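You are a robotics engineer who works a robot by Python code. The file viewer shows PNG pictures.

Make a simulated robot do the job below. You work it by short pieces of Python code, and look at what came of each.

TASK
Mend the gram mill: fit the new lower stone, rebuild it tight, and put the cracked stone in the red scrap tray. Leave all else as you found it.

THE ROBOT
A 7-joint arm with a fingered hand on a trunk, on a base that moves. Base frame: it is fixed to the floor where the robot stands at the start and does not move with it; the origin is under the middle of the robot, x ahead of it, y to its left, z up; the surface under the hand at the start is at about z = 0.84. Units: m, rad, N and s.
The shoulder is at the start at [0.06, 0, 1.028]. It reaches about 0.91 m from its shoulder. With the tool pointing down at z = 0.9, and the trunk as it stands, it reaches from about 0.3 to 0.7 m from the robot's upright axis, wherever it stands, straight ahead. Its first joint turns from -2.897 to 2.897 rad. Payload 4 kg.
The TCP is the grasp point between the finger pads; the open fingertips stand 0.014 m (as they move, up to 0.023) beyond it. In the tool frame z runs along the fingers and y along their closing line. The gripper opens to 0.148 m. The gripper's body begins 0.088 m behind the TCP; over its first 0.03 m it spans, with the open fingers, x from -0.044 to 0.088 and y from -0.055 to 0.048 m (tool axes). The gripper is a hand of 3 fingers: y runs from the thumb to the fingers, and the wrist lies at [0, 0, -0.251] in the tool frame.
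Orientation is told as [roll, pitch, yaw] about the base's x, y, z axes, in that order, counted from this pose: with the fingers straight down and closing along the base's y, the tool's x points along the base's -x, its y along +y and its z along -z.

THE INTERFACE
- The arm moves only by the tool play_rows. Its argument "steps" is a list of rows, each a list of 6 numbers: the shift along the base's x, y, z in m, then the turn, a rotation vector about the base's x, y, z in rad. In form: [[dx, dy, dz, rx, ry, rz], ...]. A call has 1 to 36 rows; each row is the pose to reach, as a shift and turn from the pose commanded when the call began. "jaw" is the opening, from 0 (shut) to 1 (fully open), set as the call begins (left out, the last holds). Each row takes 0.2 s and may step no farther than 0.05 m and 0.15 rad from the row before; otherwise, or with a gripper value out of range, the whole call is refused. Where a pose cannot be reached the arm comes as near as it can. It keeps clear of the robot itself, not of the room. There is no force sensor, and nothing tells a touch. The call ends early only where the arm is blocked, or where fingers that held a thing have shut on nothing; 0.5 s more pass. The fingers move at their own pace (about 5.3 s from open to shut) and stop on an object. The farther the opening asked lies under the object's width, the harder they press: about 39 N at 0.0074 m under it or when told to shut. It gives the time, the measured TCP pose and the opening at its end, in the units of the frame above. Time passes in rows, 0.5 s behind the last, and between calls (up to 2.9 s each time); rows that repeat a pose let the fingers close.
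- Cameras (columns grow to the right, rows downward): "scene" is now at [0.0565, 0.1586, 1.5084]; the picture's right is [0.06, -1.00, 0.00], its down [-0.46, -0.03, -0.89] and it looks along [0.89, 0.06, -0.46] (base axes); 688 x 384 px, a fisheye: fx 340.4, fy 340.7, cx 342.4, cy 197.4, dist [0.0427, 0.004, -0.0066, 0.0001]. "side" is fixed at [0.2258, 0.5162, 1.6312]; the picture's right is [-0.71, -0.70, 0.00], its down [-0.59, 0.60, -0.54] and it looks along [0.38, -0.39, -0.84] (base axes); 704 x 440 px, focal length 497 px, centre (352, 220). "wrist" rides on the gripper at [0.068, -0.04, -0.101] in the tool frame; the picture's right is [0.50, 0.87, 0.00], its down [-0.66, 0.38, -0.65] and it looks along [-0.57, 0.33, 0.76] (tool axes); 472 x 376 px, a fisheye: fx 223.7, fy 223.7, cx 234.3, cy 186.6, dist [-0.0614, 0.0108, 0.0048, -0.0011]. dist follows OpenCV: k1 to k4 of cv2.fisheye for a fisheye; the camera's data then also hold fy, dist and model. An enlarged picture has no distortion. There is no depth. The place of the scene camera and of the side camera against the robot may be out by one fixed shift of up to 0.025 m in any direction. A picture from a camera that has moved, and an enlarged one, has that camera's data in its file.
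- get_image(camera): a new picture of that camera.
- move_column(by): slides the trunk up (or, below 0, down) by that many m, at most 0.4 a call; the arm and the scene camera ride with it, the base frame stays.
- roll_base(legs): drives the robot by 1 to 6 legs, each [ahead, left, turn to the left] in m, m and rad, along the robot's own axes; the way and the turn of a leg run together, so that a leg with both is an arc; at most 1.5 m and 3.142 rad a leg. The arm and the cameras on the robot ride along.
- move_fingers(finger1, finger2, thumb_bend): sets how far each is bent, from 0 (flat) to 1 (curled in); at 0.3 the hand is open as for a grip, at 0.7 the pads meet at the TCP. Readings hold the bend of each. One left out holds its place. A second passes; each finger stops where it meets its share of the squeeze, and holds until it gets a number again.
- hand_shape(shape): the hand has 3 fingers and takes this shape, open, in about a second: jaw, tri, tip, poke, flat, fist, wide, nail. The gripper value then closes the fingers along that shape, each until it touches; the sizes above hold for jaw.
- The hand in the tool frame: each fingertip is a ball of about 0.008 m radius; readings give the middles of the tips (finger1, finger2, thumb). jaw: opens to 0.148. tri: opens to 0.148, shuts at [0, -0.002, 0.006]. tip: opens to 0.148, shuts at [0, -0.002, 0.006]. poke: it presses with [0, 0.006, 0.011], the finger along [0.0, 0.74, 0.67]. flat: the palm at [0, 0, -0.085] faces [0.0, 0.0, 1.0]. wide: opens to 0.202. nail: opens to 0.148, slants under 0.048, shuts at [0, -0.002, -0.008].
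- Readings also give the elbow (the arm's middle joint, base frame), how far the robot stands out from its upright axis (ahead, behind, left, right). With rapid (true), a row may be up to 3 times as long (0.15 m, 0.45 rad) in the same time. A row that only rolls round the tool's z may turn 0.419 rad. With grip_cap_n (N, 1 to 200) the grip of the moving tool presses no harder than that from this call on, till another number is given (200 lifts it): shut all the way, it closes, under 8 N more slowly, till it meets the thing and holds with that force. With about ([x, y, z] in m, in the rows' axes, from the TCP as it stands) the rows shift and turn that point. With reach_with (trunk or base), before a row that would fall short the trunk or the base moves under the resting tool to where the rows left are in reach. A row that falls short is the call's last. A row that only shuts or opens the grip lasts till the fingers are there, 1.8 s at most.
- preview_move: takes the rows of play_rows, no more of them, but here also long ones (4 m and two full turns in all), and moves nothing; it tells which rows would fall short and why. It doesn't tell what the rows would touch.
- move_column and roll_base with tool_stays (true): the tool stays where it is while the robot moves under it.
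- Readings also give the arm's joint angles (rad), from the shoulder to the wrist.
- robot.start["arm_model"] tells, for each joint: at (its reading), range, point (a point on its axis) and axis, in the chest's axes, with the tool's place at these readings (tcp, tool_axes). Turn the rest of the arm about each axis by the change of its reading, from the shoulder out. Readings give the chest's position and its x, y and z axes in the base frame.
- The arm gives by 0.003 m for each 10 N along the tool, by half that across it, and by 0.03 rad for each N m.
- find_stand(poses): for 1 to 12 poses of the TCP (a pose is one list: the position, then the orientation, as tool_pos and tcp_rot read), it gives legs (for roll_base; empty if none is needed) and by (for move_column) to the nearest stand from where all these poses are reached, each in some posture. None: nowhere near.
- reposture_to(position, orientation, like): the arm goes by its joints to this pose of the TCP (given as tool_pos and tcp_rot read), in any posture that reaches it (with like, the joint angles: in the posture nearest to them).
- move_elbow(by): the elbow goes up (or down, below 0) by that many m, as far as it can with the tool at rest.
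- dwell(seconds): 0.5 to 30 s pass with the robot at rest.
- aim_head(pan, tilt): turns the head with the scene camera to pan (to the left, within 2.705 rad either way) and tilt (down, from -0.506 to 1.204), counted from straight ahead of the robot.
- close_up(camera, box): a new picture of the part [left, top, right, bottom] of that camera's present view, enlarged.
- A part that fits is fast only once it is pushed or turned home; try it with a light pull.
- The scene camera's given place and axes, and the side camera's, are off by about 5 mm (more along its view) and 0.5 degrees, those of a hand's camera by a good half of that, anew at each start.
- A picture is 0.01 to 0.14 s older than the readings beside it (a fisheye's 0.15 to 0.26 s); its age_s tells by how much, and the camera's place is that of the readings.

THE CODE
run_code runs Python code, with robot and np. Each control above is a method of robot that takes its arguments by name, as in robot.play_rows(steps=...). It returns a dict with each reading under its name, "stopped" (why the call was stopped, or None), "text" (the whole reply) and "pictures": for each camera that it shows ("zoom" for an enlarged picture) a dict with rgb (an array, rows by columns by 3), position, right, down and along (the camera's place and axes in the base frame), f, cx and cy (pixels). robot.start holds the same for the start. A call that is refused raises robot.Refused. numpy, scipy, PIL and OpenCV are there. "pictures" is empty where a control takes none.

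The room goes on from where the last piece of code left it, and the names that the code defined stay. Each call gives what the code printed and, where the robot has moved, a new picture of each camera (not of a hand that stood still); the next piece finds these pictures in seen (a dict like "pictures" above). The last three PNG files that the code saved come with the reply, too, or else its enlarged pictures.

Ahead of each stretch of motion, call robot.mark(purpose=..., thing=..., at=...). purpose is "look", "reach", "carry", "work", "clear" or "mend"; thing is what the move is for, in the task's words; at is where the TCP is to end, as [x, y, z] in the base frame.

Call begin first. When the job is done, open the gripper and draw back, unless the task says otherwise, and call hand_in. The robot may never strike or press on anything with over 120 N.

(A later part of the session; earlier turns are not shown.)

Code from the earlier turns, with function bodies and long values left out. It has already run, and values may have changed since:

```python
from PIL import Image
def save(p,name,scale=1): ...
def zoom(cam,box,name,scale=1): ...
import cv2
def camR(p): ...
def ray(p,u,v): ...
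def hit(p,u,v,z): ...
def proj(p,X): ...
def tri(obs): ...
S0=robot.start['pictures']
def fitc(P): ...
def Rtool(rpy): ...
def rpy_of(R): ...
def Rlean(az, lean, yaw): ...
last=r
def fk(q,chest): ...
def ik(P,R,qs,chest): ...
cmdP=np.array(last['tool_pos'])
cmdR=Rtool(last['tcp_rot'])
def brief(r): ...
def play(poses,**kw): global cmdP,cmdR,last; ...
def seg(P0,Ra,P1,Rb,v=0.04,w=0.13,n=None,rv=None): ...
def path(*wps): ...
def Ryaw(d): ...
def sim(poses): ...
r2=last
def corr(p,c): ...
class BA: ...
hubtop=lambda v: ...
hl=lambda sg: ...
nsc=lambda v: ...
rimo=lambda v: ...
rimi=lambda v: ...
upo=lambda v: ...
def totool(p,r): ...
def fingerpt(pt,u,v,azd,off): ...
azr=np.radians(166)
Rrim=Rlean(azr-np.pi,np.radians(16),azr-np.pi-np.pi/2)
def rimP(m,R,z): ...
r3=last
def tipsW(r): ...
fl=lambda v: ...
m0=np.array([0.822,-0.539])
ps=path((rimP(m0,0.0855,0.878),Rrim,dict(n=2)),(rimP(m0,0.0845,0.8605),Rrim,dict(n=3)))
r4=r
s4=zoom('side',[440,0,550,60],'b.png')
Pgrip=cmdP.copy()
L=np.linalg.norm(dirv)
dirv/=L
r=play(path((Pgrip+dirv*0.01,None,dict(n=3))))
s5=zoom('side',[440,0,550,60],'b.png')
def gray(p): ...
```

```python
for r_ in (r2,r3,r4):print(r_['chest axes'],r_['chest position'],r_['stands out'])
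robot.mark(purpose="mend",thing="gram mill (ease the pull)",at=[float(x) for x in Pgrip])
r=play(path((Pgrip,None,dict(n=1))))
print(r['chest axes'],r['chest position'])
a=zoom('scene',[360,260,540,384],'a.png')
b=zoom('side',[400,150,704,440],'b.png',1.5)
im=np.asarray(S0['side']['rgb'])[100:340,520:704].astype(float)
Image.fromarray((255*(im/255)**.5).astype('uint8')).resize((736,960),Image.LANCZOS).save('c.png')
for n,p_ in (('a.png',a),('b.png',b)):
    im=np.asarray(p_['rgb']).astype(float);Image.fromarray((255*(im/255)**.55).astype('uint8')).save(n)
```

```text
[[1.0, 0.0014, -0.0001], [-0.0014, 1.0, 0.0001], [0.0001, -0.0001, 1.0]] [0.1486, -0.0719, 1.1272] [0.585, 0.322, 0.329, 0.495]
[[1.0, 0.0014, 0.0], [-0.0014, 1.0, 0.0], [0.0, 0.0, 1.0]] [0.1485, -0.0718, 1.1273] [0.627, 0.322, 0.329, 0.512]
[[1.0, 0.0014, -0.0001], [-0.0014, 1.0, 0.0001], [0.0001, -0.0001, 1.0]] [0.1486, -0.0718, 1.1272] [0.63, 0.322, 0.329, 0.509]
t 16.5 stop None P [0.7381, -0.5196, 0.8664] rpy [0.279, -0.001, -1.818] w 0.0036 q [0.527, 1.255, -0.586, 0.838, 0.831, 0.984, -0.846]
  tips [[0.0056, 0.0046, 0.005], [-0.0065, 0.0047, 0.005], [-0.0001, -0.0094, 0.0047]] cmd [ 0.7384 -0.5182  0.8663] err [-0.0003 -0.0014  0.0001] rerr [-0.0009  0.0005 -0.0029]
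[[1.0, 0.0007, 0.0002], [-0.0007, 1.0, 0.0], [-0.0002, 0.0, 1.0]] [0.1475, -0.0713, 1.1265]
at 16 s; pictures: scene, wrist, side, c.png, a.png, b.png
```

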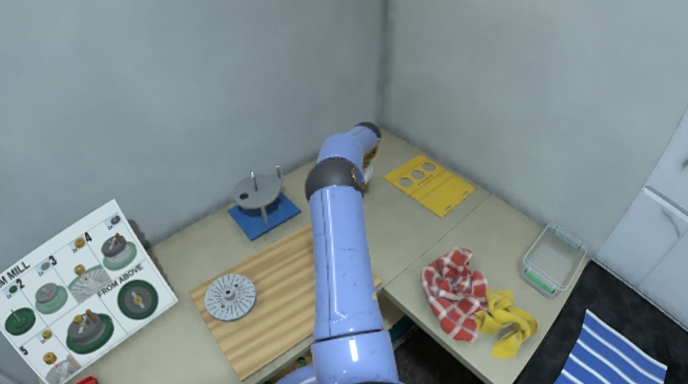

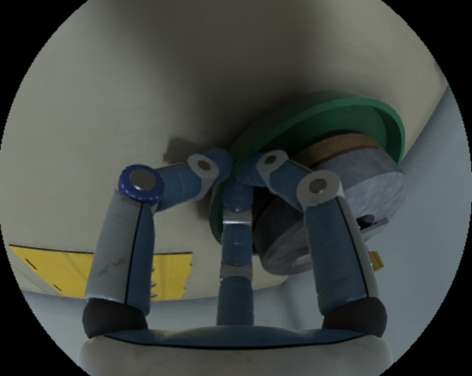

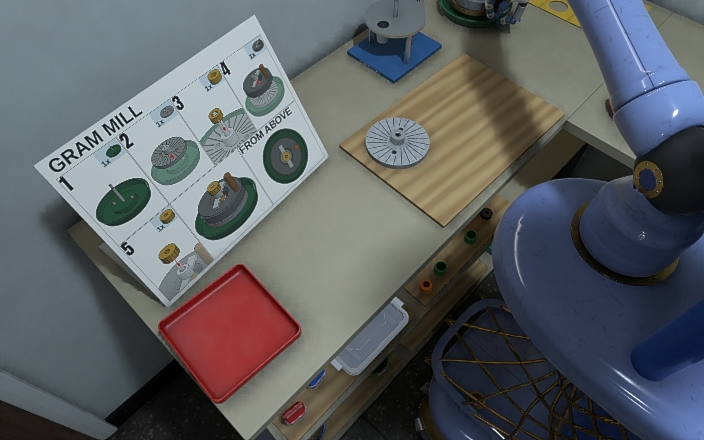

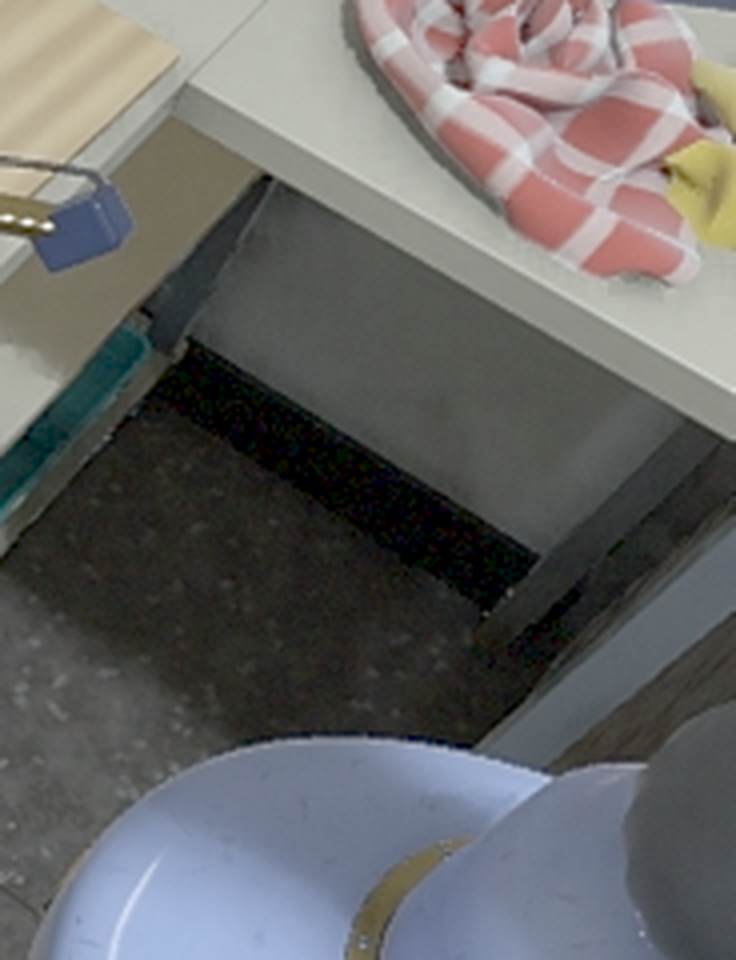

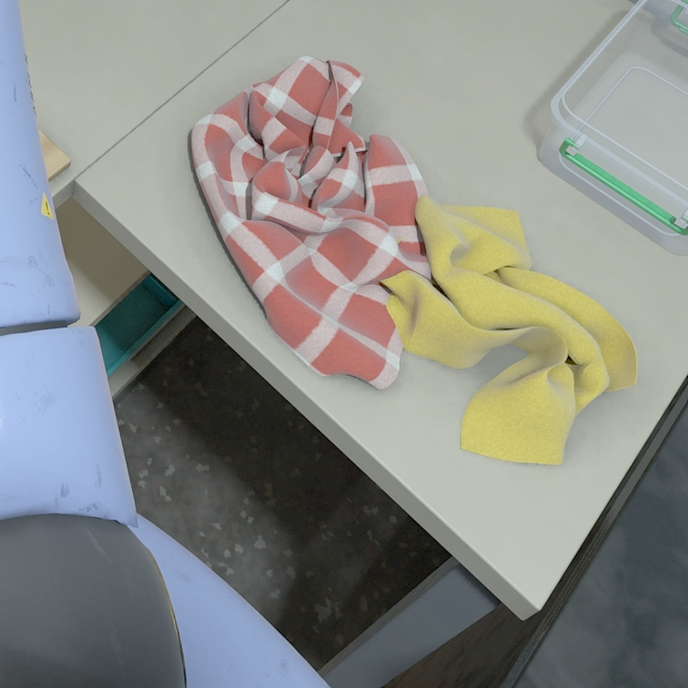

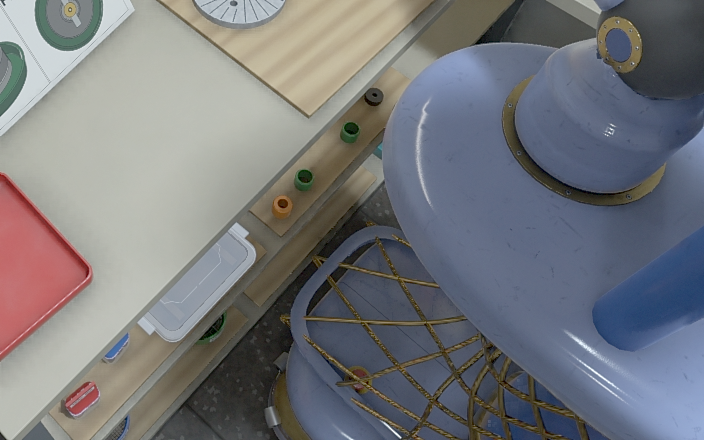

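```python
s6=zoom('side',[440,0,550,60],'b.png')
robot.mark(purpose="work",thing="gram mill (light try whether it is fixed)",at=[float(x) for x in Pgrip+[0,0,.009]])
r=play(path((Pgrip+[0,0,0.009],None,dict(n=3))),grip_cap_n=28)
print(r['chest axes'],r['chest position'])
s7=zoom('side',[440,0,550,60],'c.png')
w7=zoom('wrist',[150,70,350,270],'a.png',2)
for box in [(0,0,250,190),(100,80,250,190)]:
    a=gray(s6)[box[1]:box[3],box[0]:box[2]];b=gray(s7)[box[1]:box[3],box[0]:box[2]]
    W=np.eye(2,3,dtype='float32');cc,W=cv2.findTransformECC(a,b,W,cv2.MOTION_TRANSLATION);print(box,cc,W[:,2])
```

```text
t 17.4 stop None P [0.7396, -0.5176, 0.869] rpy [0.275, 0.003, -1.819] w 0.0033 q [0.524, 1.246, -0.586, 0.846, 0.826, 0.986, -0.843]
  tips [[0.005, 0.0034, 0.005], [-0.0042, 0.0041, 0.0054], [0.0004, -0.0115, 0.0061]] cmd [ 0.7384 -0.5182  0.8753] err [ 0.0012  0.0006 -0.0063] rerr [ 0.0039  0.0034 -0.0039]
[[1.0, 0.0015, -0.0009], [-0.0015, 1.0, 0.0007], [0.0009, -0.0007, 1.0]] [0.149, -0.0733, 1.1267]
(0, 0, 250, 190) 0.9943037177218383 [-2.2697 -0.3983]
(100, 80, 250, 190) 0.9952056723252386 [-2.6558 -0.4777]
at 17 s; pictures: scene, wrist, side, b.png, c.png, a.png
```

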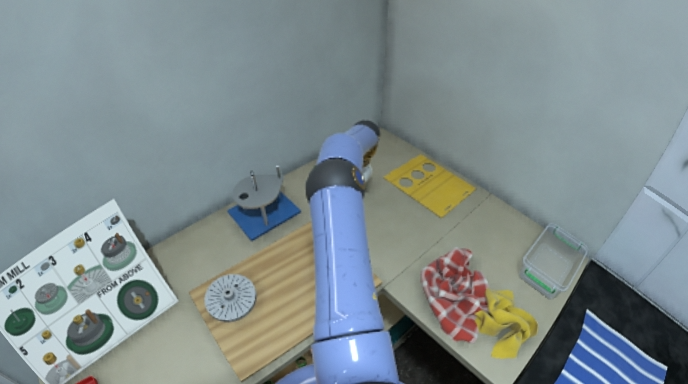

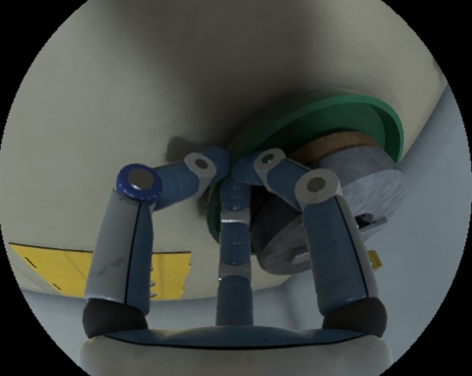

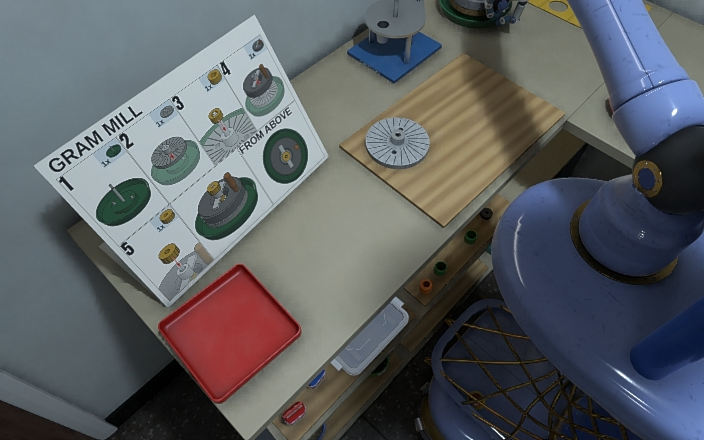

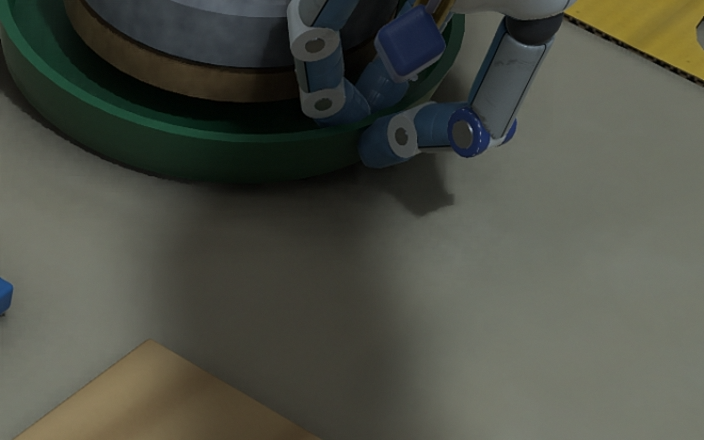

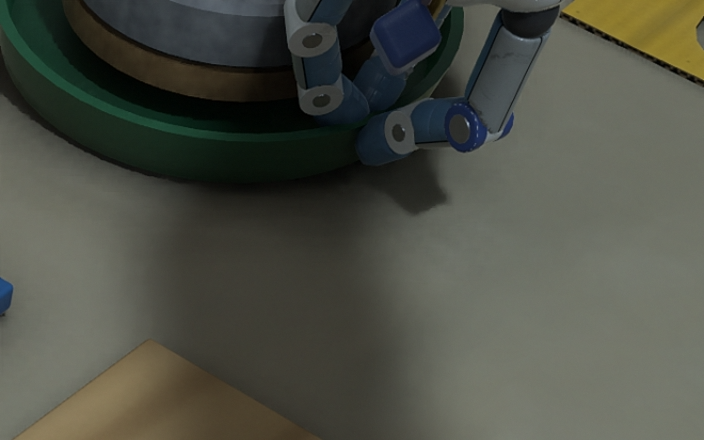

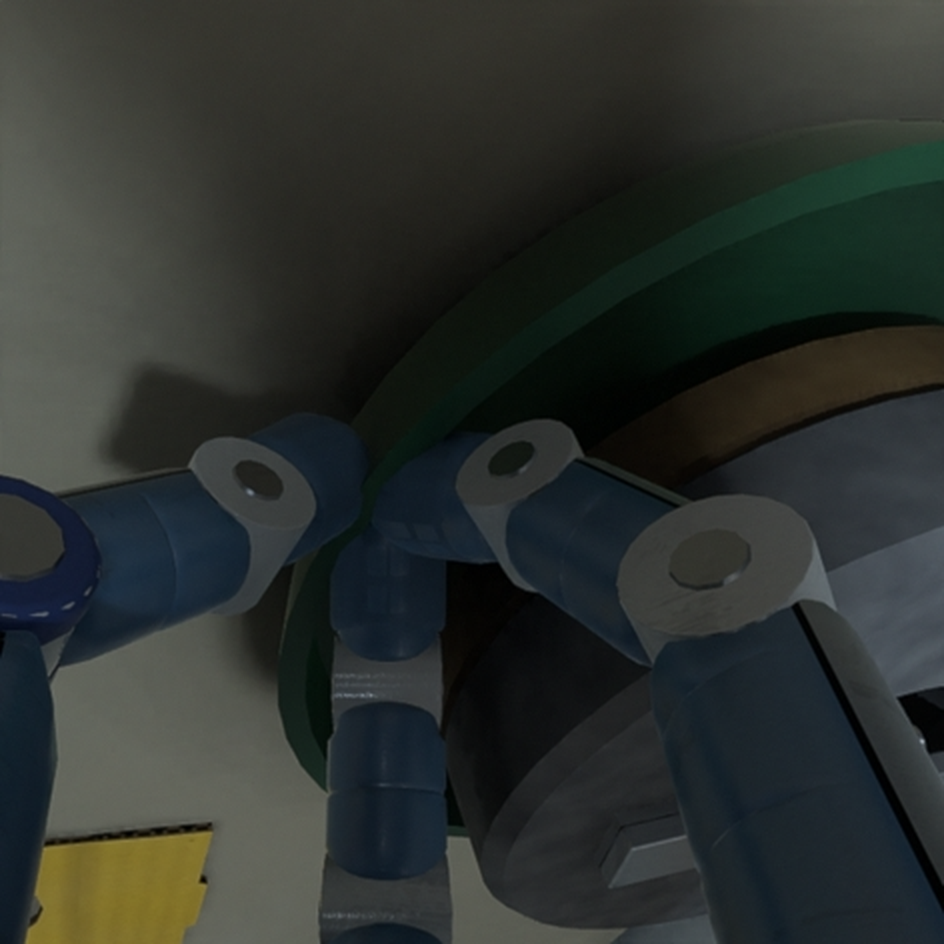

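```python
d=np.clip(128+8*(cv2.GaussianBlur(gray(s7),(0,0),1)-cv2.GaussianBlur(gray(s6),(0,0),1)),0,255).astype('uint8')
d2=np.clip(128+8*(cv2.GaussianBlur(gray(s5),(0,0),1)-cv2.GaussianBlur(gray(s4),(0,0),1)),0,255).astype('uint8')
d3=np.clip(128+8*(cv2.GaussianBlur(gray(s6),(0,0),1)-cv2.GaussianBlur(gray(s4),(0,0),1)),0,255).astype('uint8')
Image.fromarray(np.vstack([d[:230],d2[:230],d3[:230]])).resize((1056,1035)).save('a.png')
```

```text
at 17 s; pictures: a.png
```

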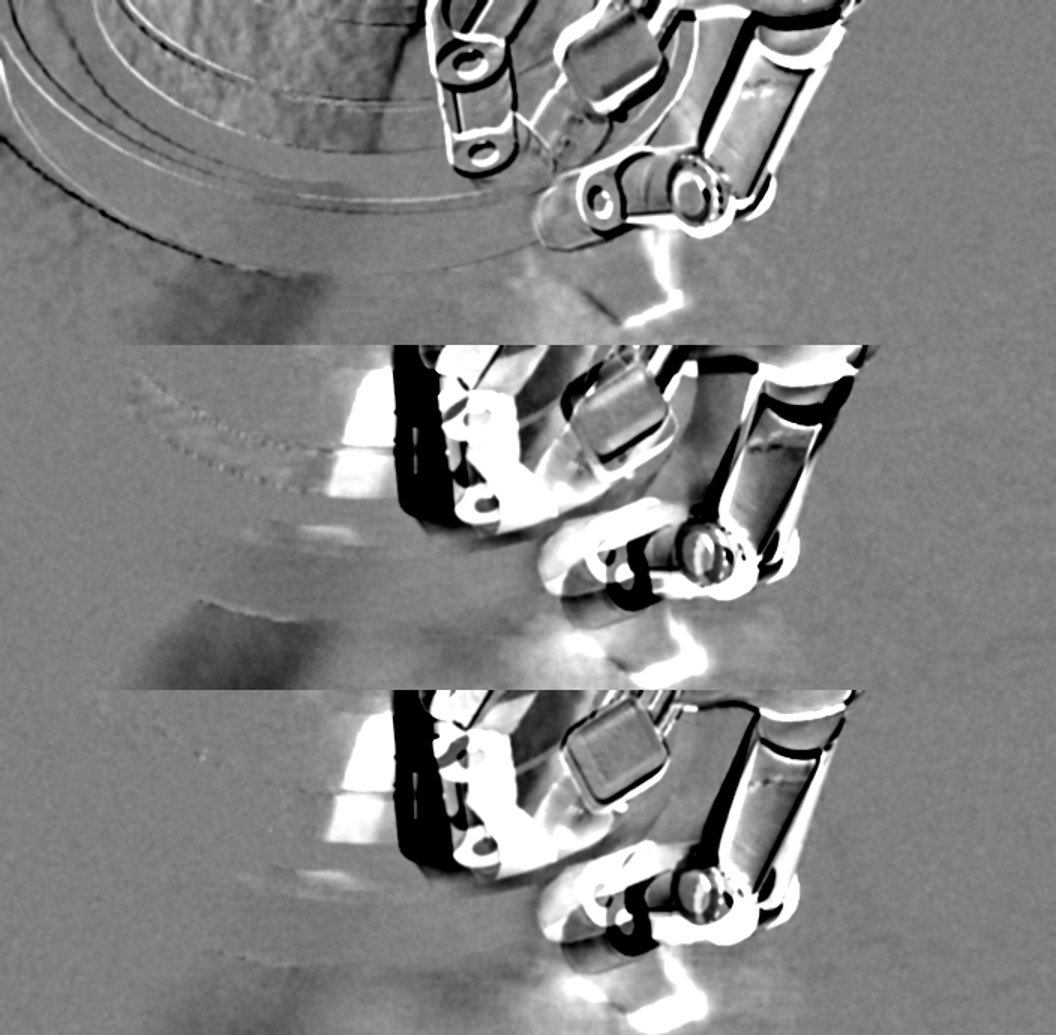

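```python
robot.mark(purpose="carry",thing="gram mill",at=[0.482,-0.465,0.873])
up=np.array([0,0,0.0075])
r=play(path((Pgrip+up+dirv*0.012,None,dict(n=3)),(Pgrip+up+dirv*0.04,None,dict(n=4))),grip_cap_n=39)
print(r['chest axes'],r['chest position'],r['robot x, y, heading'])
s8=zoom('side',[440,0,550,60],'c.png')
w8=zoom('wrist',[150,70,350,270],'a.png',2)
```

```text
t 19.2 stop None P [0.7074, -0.5109, 0.8672] rpy [0.284, 0.003, -1.816] w 0.0028 q [0.508, 1.131, -0.55, 1.096, 0.848, 0.878, -0.981]
  tips [[0.0046, 0.0056, 0.0058], [-0.0037, 0.0051, 0.0056], [-0.0001, -0.0091, 0.005]] cmd [ 0.6992 -0.5101  0.8738] err [ 0.0082 -0.0008 -0.0066] rerr [ 0.0018 -0.0053 -0.0009]
[[1.0, 0.0014, -0.0021], [-0.0014, 1.0, 0.0011], [0.0021, -0.0011, 1.0]] [0.1501, -0.073, 1.1271] [0.1474, -0.0725, 0.002]
at 19 s; pictures: scene, wrist, side, c.png, a.png
```

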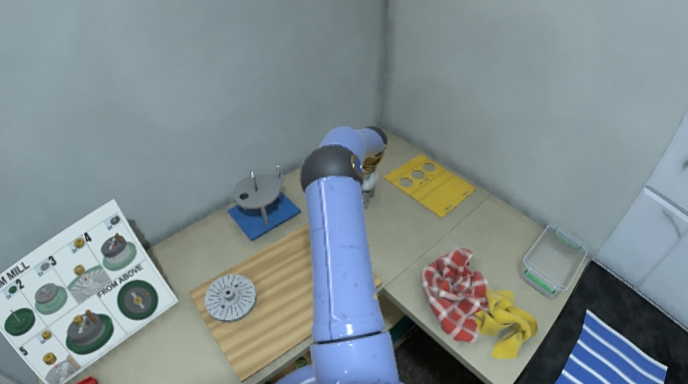

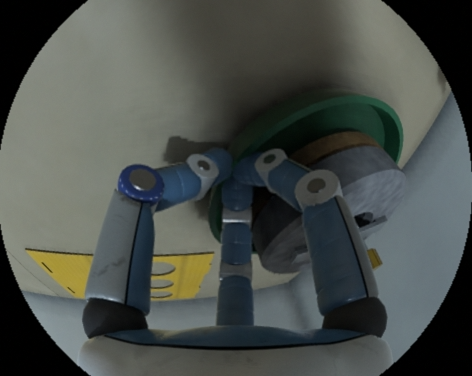

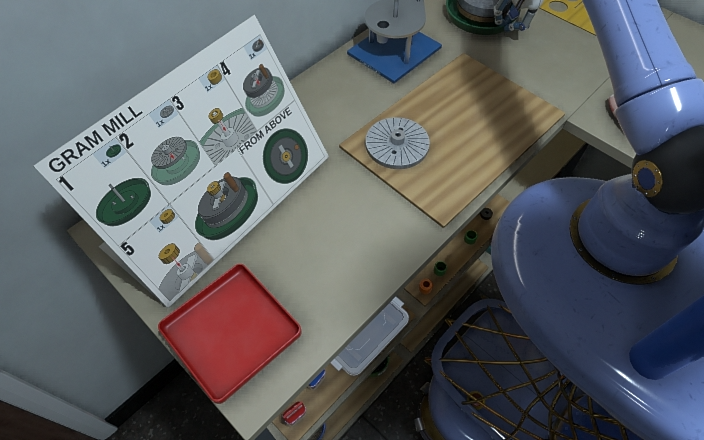

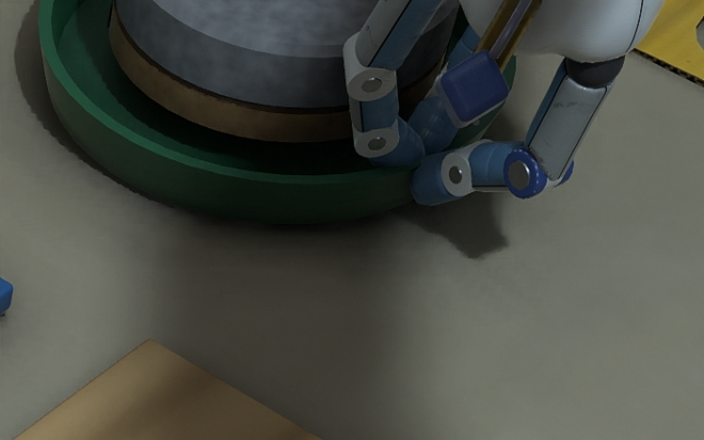

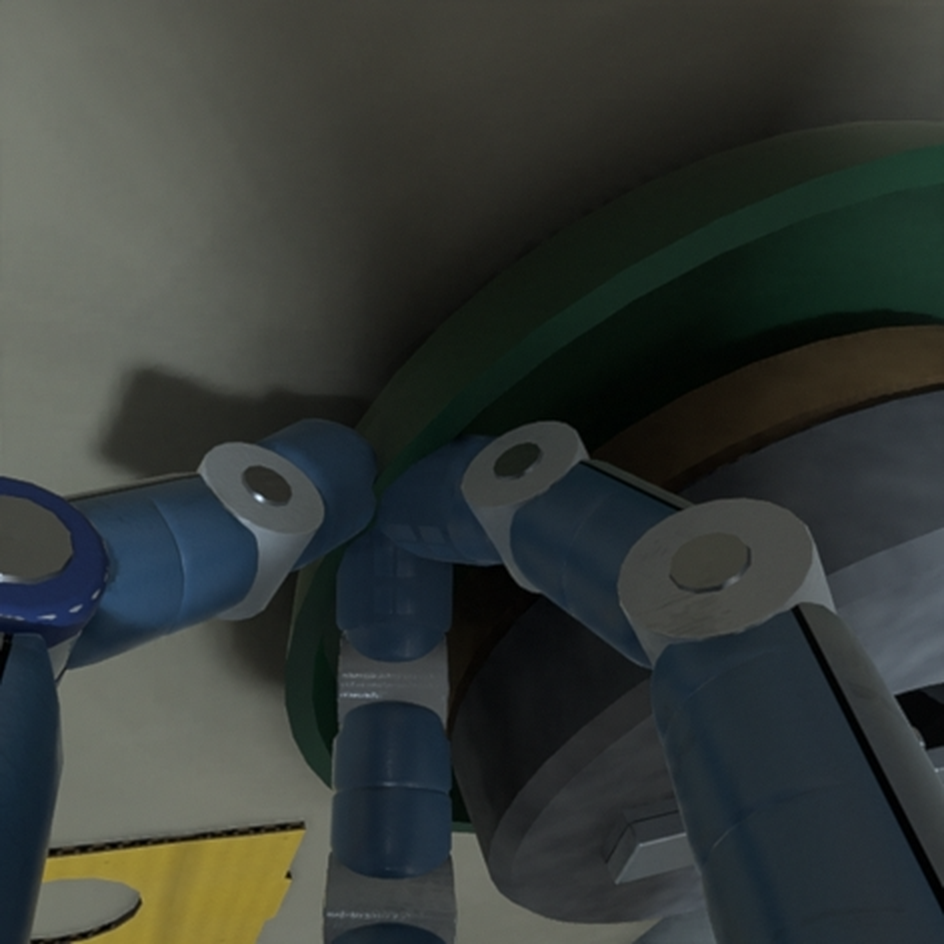

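```python
Ld=0.232
robot.mark(purpose="carry",thing="gram mill",at=[float(x) for x in Pgrip+dirv*Ld])
r=play(path((Pgrip+up+dirv*(Ld+0.008),None,dict(n=16)),(Pgrip+dirv*Ld,None,dict(n=2))))
print(r['chest axes'],r['chest position'],r['robot x, y, heading'])
s9=zoom('side',[490,0,630,90],'c.png');r9=r
w9=zoom('wrist',[150,70,350,270],'a.png',2)
```

```text
t 23.2 stop None P [0.5133, -0.4712, 0.8683] rpy [0.284, 0.002, -1.816] w 0.0023 q [0.693, 0.749, -0.415, 1.869, 0.991, 0.569, -1.585]
  tips [[0.0046, 0.0062, 0.0057], [-0.0045, 0.0071, 0.0044], [-0.0001, -0.0064, 0.0036]] cmd [ 0.5112 -0.4713  0.8663] err [0.0021 0.0001 0.002 ] rerr [ 0.0008 -0.0051 -0.0009]
[[1.0, 0.001, -0.0001], [-0.001, 1.0, -0.0003], [0.0001, 0.0003, 1.0]] [0.1486, -0.0713, 1.1278] [0.1472, -0.0724, 0.002]
at 23 s; pictures: scene, wrist, side, c.png, a.png
```

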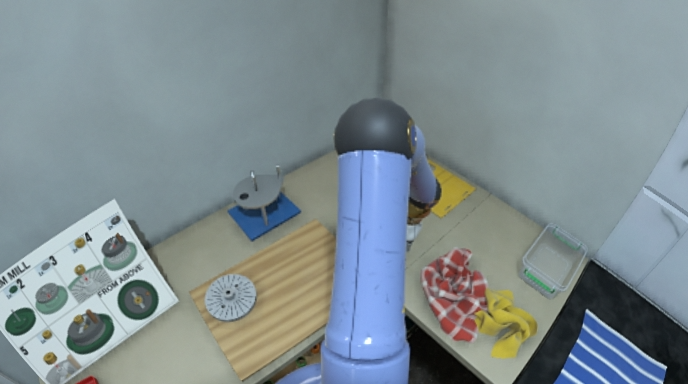

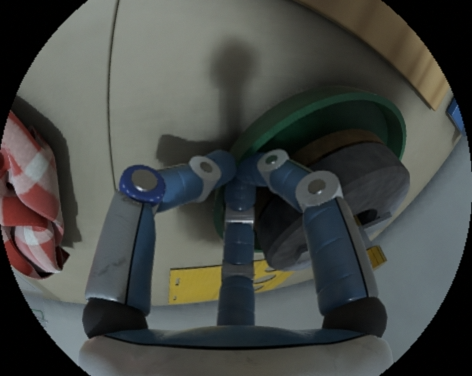

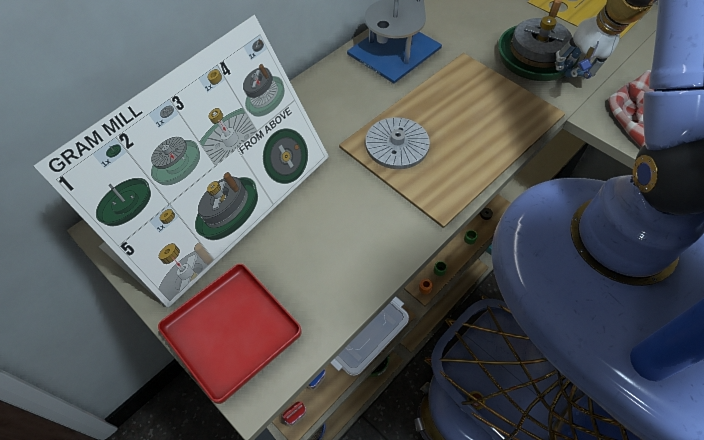

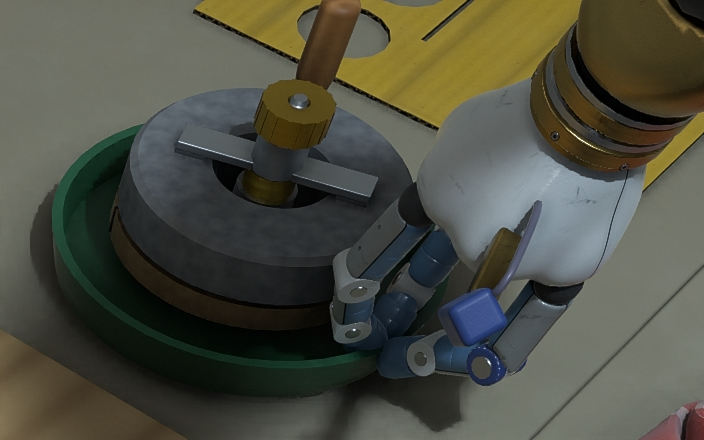

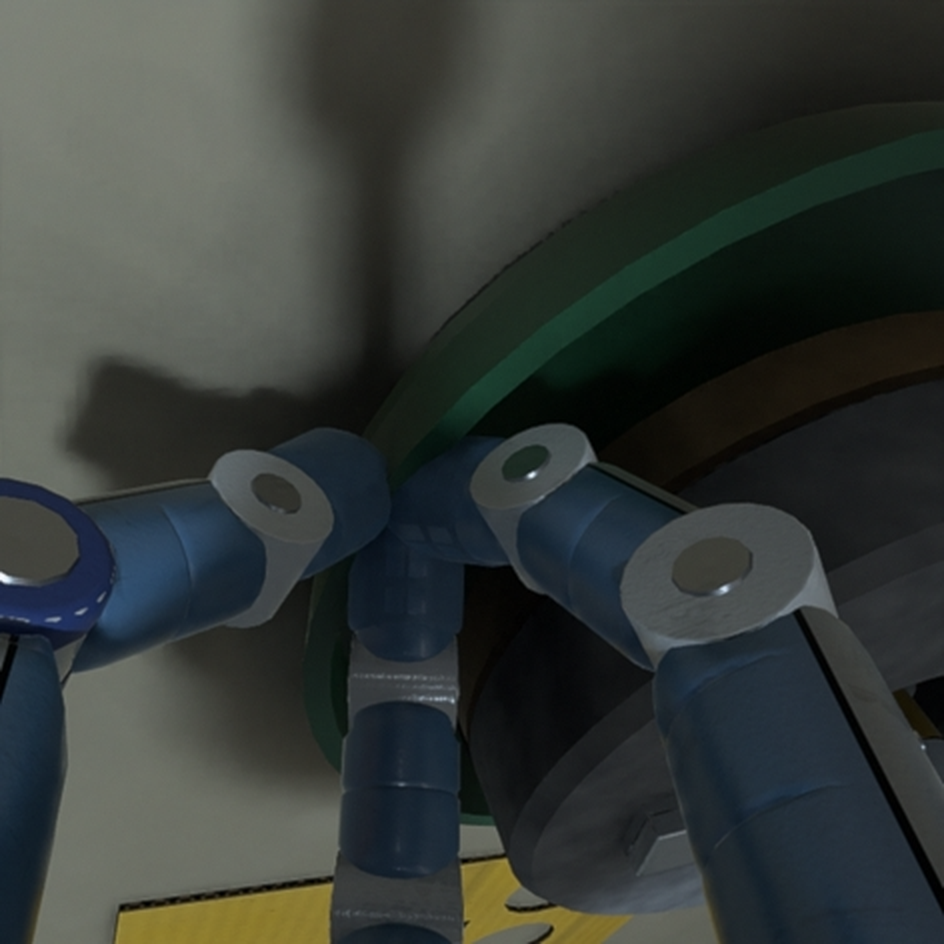

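```python
Prel=cmdP.copy()
robot.mark(purpose="clear",thing="gram mill",at=[float(x) for x in Prel+[0,0,.07]])
r=play([(cmdP,cmdR)],jaw=0.028/0.148)
s10=zoom('side',[490,0,600,80],'c.png')
w10=zoom('wrist',[190,70,410,290],'b.png',2);r10=r;c10=(cmdP.copy(),cmdR.copy())
r=play(path((Prel+[0,0,0.07],None,dict(n=3))))
robot.mark(purpose="reach",thing="nut of the gram mill",at=[0.599,-0.492,0.942])
Rm=Rlean(azr-np.pi,np.radians(8),np.radians(-114))
ps=path(([0.545,-0.479,0.99],Rm),([0.599,-0.492,1.005],Ryaw(-124)))
r=play(ps,jaw=0.056/0.148)
w11=zoom('wrist',[160,70,310,220],'a.png',2);r11=r;c11=(cmdP.copy(),cmdR.copy())
```

```text
t 24.7 stop None P [0.5123, -0.4718, 0.8678] rpy [0.281, 0.001, -1.817] w 0.0311 q [0.691, 0.75, -0.419, 1.869, 0.988, 0.569, -1.58]
  tips [[0.0188, 0.011, 0.0062], [-0.0223, 0.0137, 0.0054], [0.0, -0.0225, 0.0059]] cmd [ 0.5112 -0.4713  0.8663] err [ 0.0011 -0.0005  0.0015] rerr [ 0.0005 -0.0019 -0.0019]
t 25.8 stop None P [0.5128, -0.473, 0.9359] rpy [0.281, 0.001, -1.818] w 0.0274 q [0.585, 0.627, -0.56, 1.857, 0.852, 0.709, -1.431]
  tips [[0.0188, 0.011, 0.0062], [-0.0191, 0.0115, 0.0065], [0.0, -0.0225, 0.0059]] cmd [ 0.5112 -0.4713  0.9363] err [ 0.0016 -0.0017 -0.0004] rerr [ 0.0005 -0.0019 -0.0029]
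t 27.2 stop None P [0.5998, -0.4921, 1.0072] rpy [-0.004, -0.004, -2.164] w 0.0556 q [0.422, 0.89, -0.764, 1.18, 0.59, 1.29, -0.555]
  tips [[0.0317, 0.0179, 0.0063], [-0.0314, 0.0175, 0.0058], [-0.0011, -0.0364, 0.0058]] cmd [ 0.599 -0.492  1.005] err [ 0.0008 -0.0001  0.0022] rerr [-0.0011  0.0056  0.0002]
at 27 s; pictures: scene, wrist, side, c.png, b.png, a.png
```

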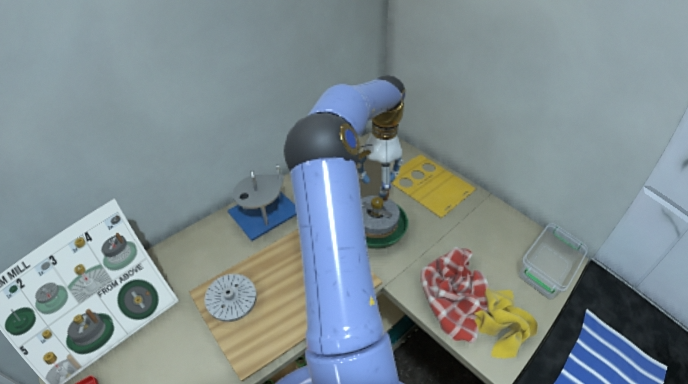

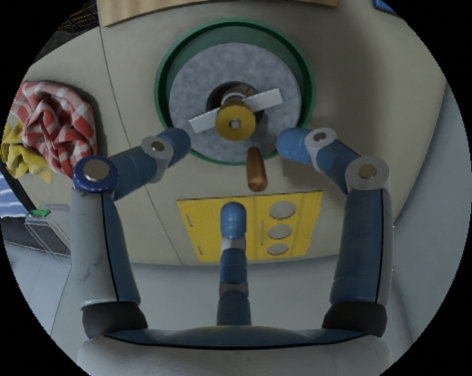

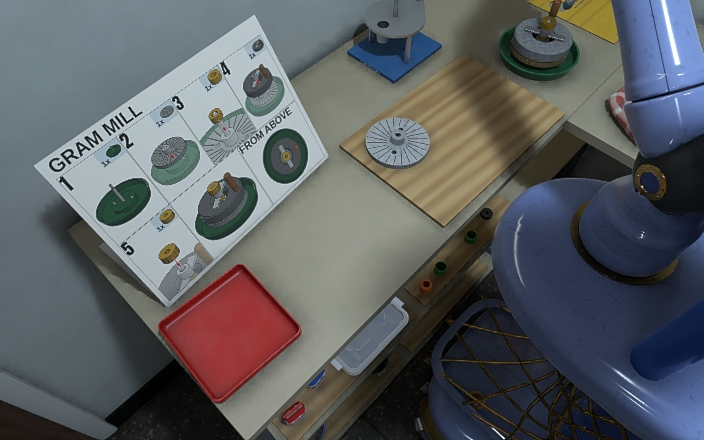

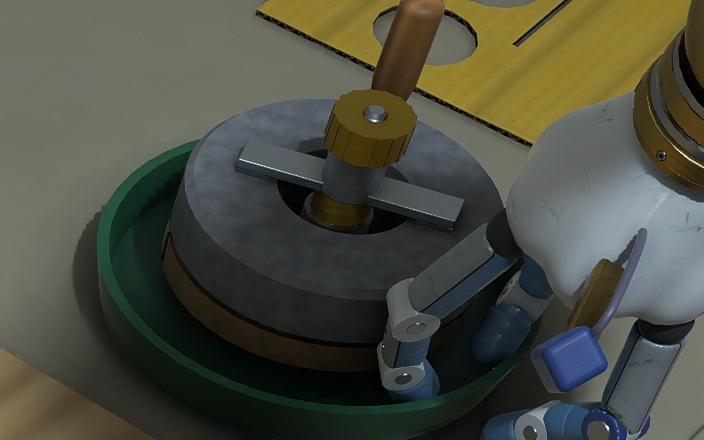

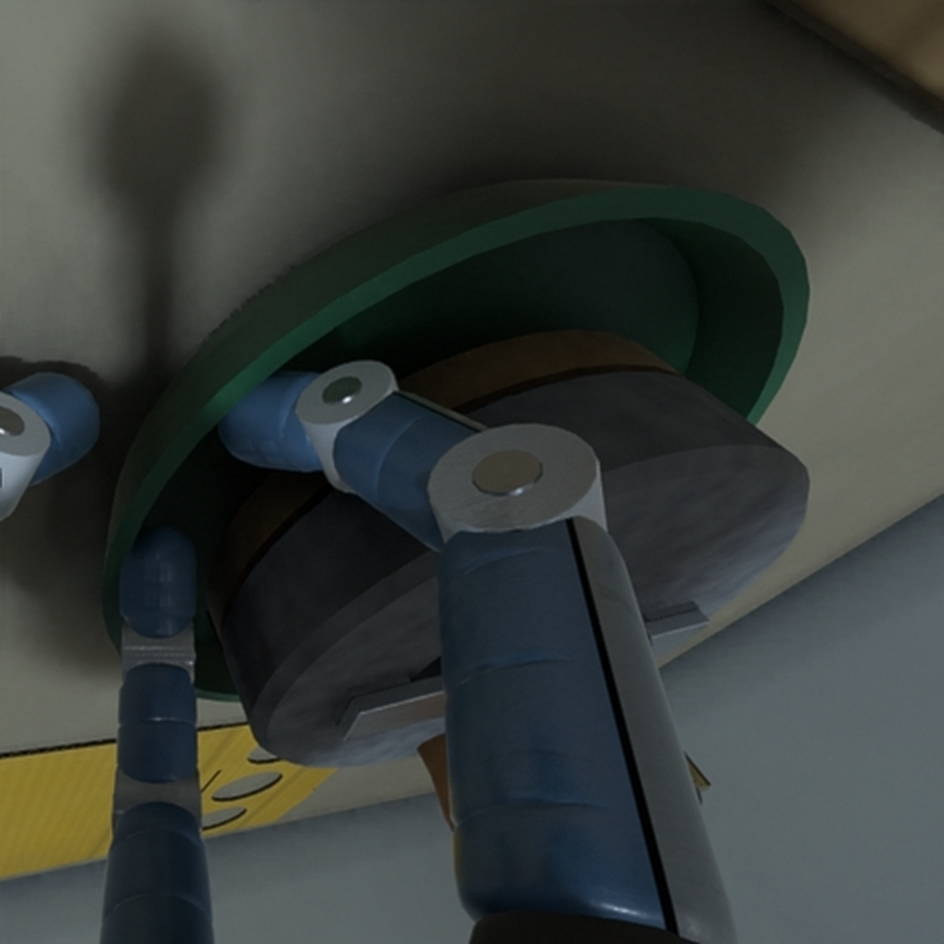

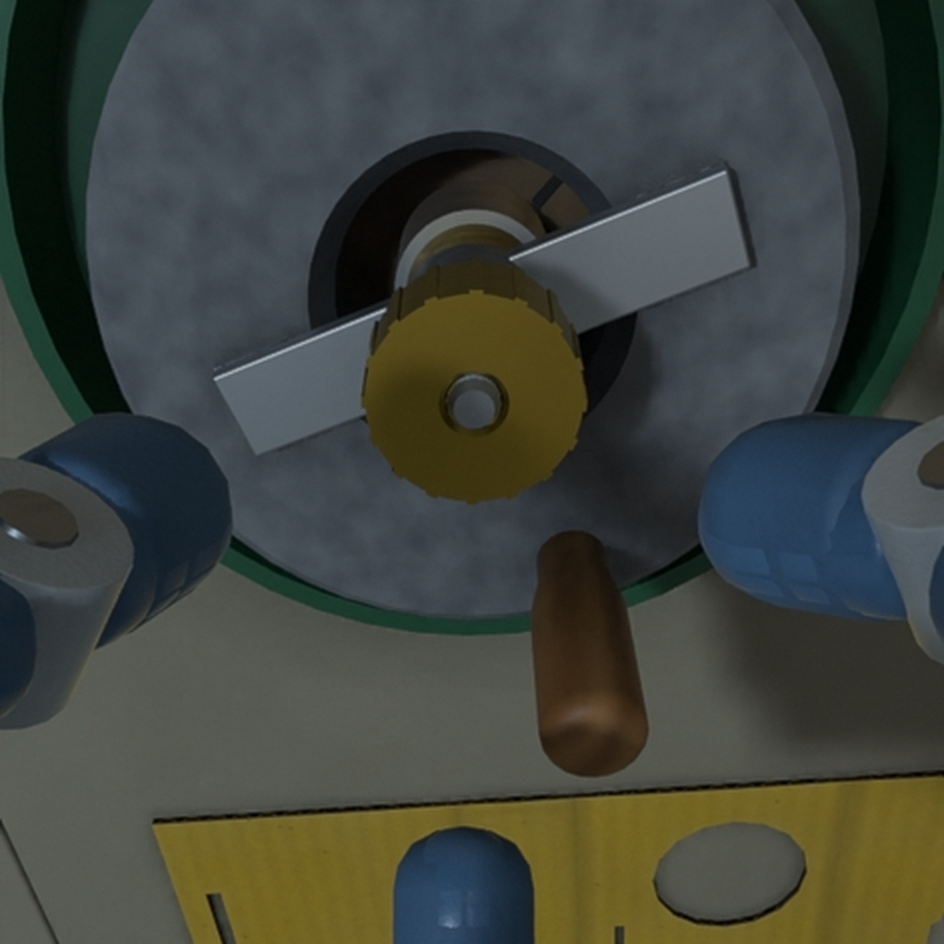

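```python
g=robot.get_image(camera='wrist');print(g['text'],g.keys())
w11b=zoom('wrist',[145,10,325,190],'a.png',2)
c11z=zoom('scene',[350,160,420,255],'b.png')
s11=zoom('side',[490,0,600,85],'c.png',1.5)
print(r11['text'])
print({k:v for k,v in w11b.items() if k!='rgb'});print({k:v for k,v in w11.items() if k!='rgb'})
```

```text
taken dict_keys(['stopped', 'text', 'taken', 'pictures'])
time: 27.2
tool_pos: [0.5998, -0.4921, 1.0072]
tcp_rot: [-0.004, -0.004, -2.164]
gripper_width: 0.0556
shape: jaw
bend: [0.55, 0.55, 0.55]
fingertips: [[0.0317, 0.0179, 0.0063], [-0.0314, 0.0175, 0.0058], [-0.0011, -0.0364, 0.0058]]
joint angles: [0.422, 0.89, -0.764, 1.18, 0.59, 1.29, -0.555]
elbow: [0.4528, -0.2073, 1.316]
joints allow a turn about the tool's z of: [3.84, -2.967]
trunk travel left (down, up): [-0.563, 0.027]
robot x, y, heading: [0.1474, -0.0725, 0.002]
stands out: [0.52, 0.322, 0.329, 0.493]
chest position: [0.1494, -0.0717, 1.1266]
chest axes: [[1.0, 0.0015, -0.0003], [-0.0015, 1.0, 0.0001], [0.0003, -0.0001, 1.0]]
head pan, tilt: [-0.7, 0.752]
{'position': array([ 0.6054, -0.4128,  1.1063]), 'right': array([ 0.9975, -0.0708, -0.006 ]), 'down': array([-0.0496, -0.7543,  0.6547]), 'along': array([-0.0509, -0.6527, -0.7559]), 'f': 391.6, 'cx': 233.7, 'cy': 464.7, 'age_s': 0.197}
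{'position': array([ 0.6054, -0.4128,  1.1063]), 'right': array([ 0.9975, -0.0708, -0.006 ]), 'down': array([-0.0496, -0.7543,  0.6547]), 'along': array([-0.0509, -0.6527, -0.7559]), 'f': 593.3, 'cx': 233.5, 'cy': 372.8, 'age_s': 0.197}
at 27 s; pictures: a.png, b.png, c.png
```

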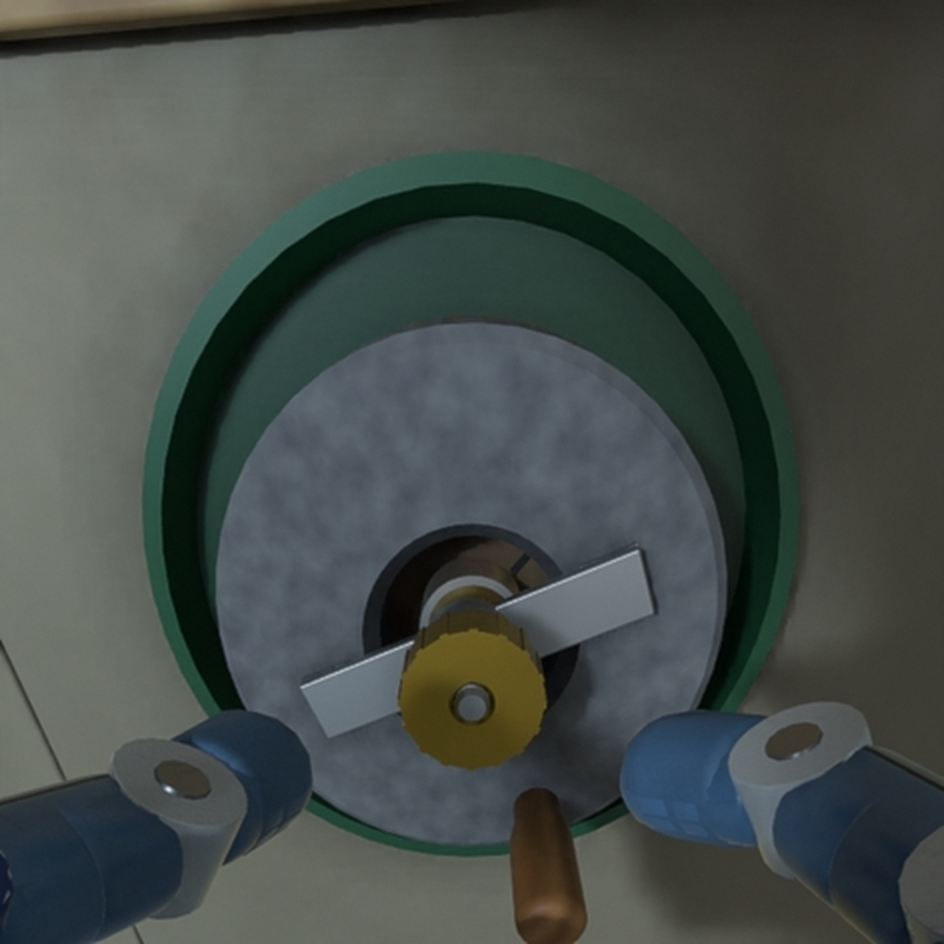

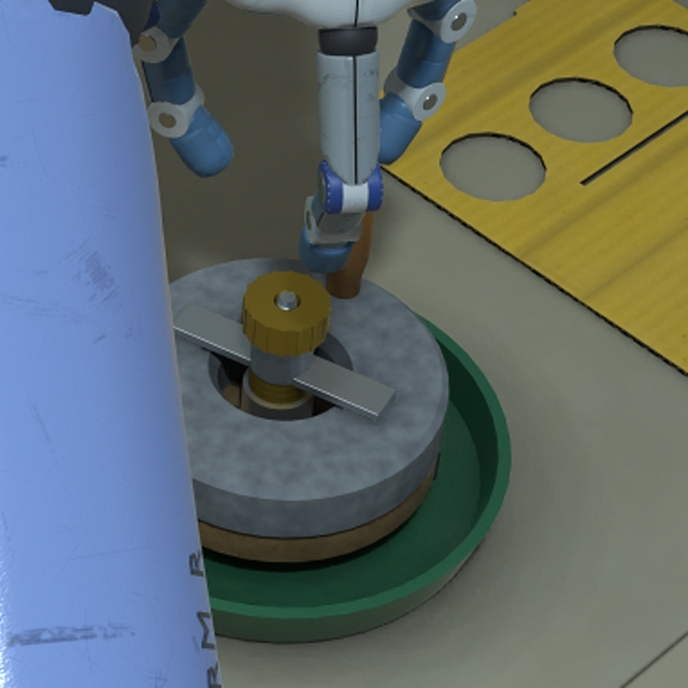

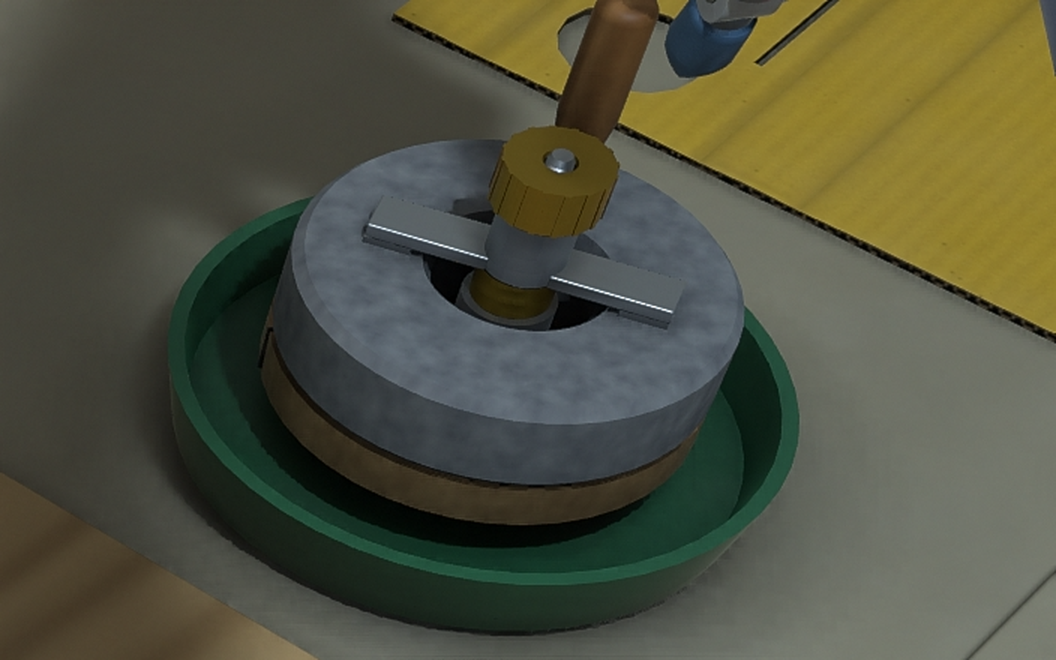

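```python
yaw=-124.
def roll(P1,dyaw,w=0.40,n=None):
    global yaw
    return (P1,Ryaw(yaw+dyaw),dict(rv=[0,0,np.radians(dyaw)],w=w,n=n))
try:
    r=play(path(roll([0.599,-0.492,0.995],-94,n=5)));yaw-=94
except robot.Refused as e:
    print('refused',e)
    r=play(path(roll(cmdP,-94,n=5)));yaw-=94
w12=zoom('wrist',[160,60,310,210],'a.png',2);r12=r;c12=(cmdP.copy(),cmdR.copy())
P1=cmdP+[0,0,-0.01] if cmdP[2]<1.0 else cmdP
r=play(path(roll(P1,-94,n=5)));yaw-=94
w13=zoom('wrist',[160,60,310,210],'b.png',2);r13=r;c13=(cmdP.copy(),cmdR.copy())
w13b=zoom('wrist',[135,15,335,240],'c.png',2)
print(r["joints allow a turn about the tool's z of"])
```

```text
refused row 1 steps farther than a row can; nothing moved
t 28.7 stop None P [0.6006, -0.4905, 1.0042] rpy [-0.004, -0.004, 2.474] w 0.0556 q [0.316, 1.014, -1.058, 1.173, 0.852, 1.395, 0.969]
  tips [[0.0317, 0.0179, 0.0063], [-0.0314, 0.0175, 0.0058], [-0.0011, -0.0364, 0.0058]] cmd [ 0.599 -0.492  1.005] err [ 0.0016  0.0015 -0.0008] rerr [ 0.0056  0.0007 -0.0044]
t 30.1 stop None P [0.6008, -0.4918, 1.0059] rpy [0.0, -0.001, 0.838] w 0.0557 q [0.253, 1.126, -1.279, 1.185, 1.051, 1.494, 2.527]
  tips [[0.0317, 0.0179, 0.0063], [-0.0314, 0.0175, 0.0058], [-0.0011, -0.0364, 0.0058]] cmd [ 0.599 -0.492  1.005] err [0.0018 0.0002 0.0009] rerr [ 0.0007 -0.0007  0.0002]
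[0.524, -6.283]
at 30 s; pictures: scene, wrist, side, a.png, b.png, c.png
```

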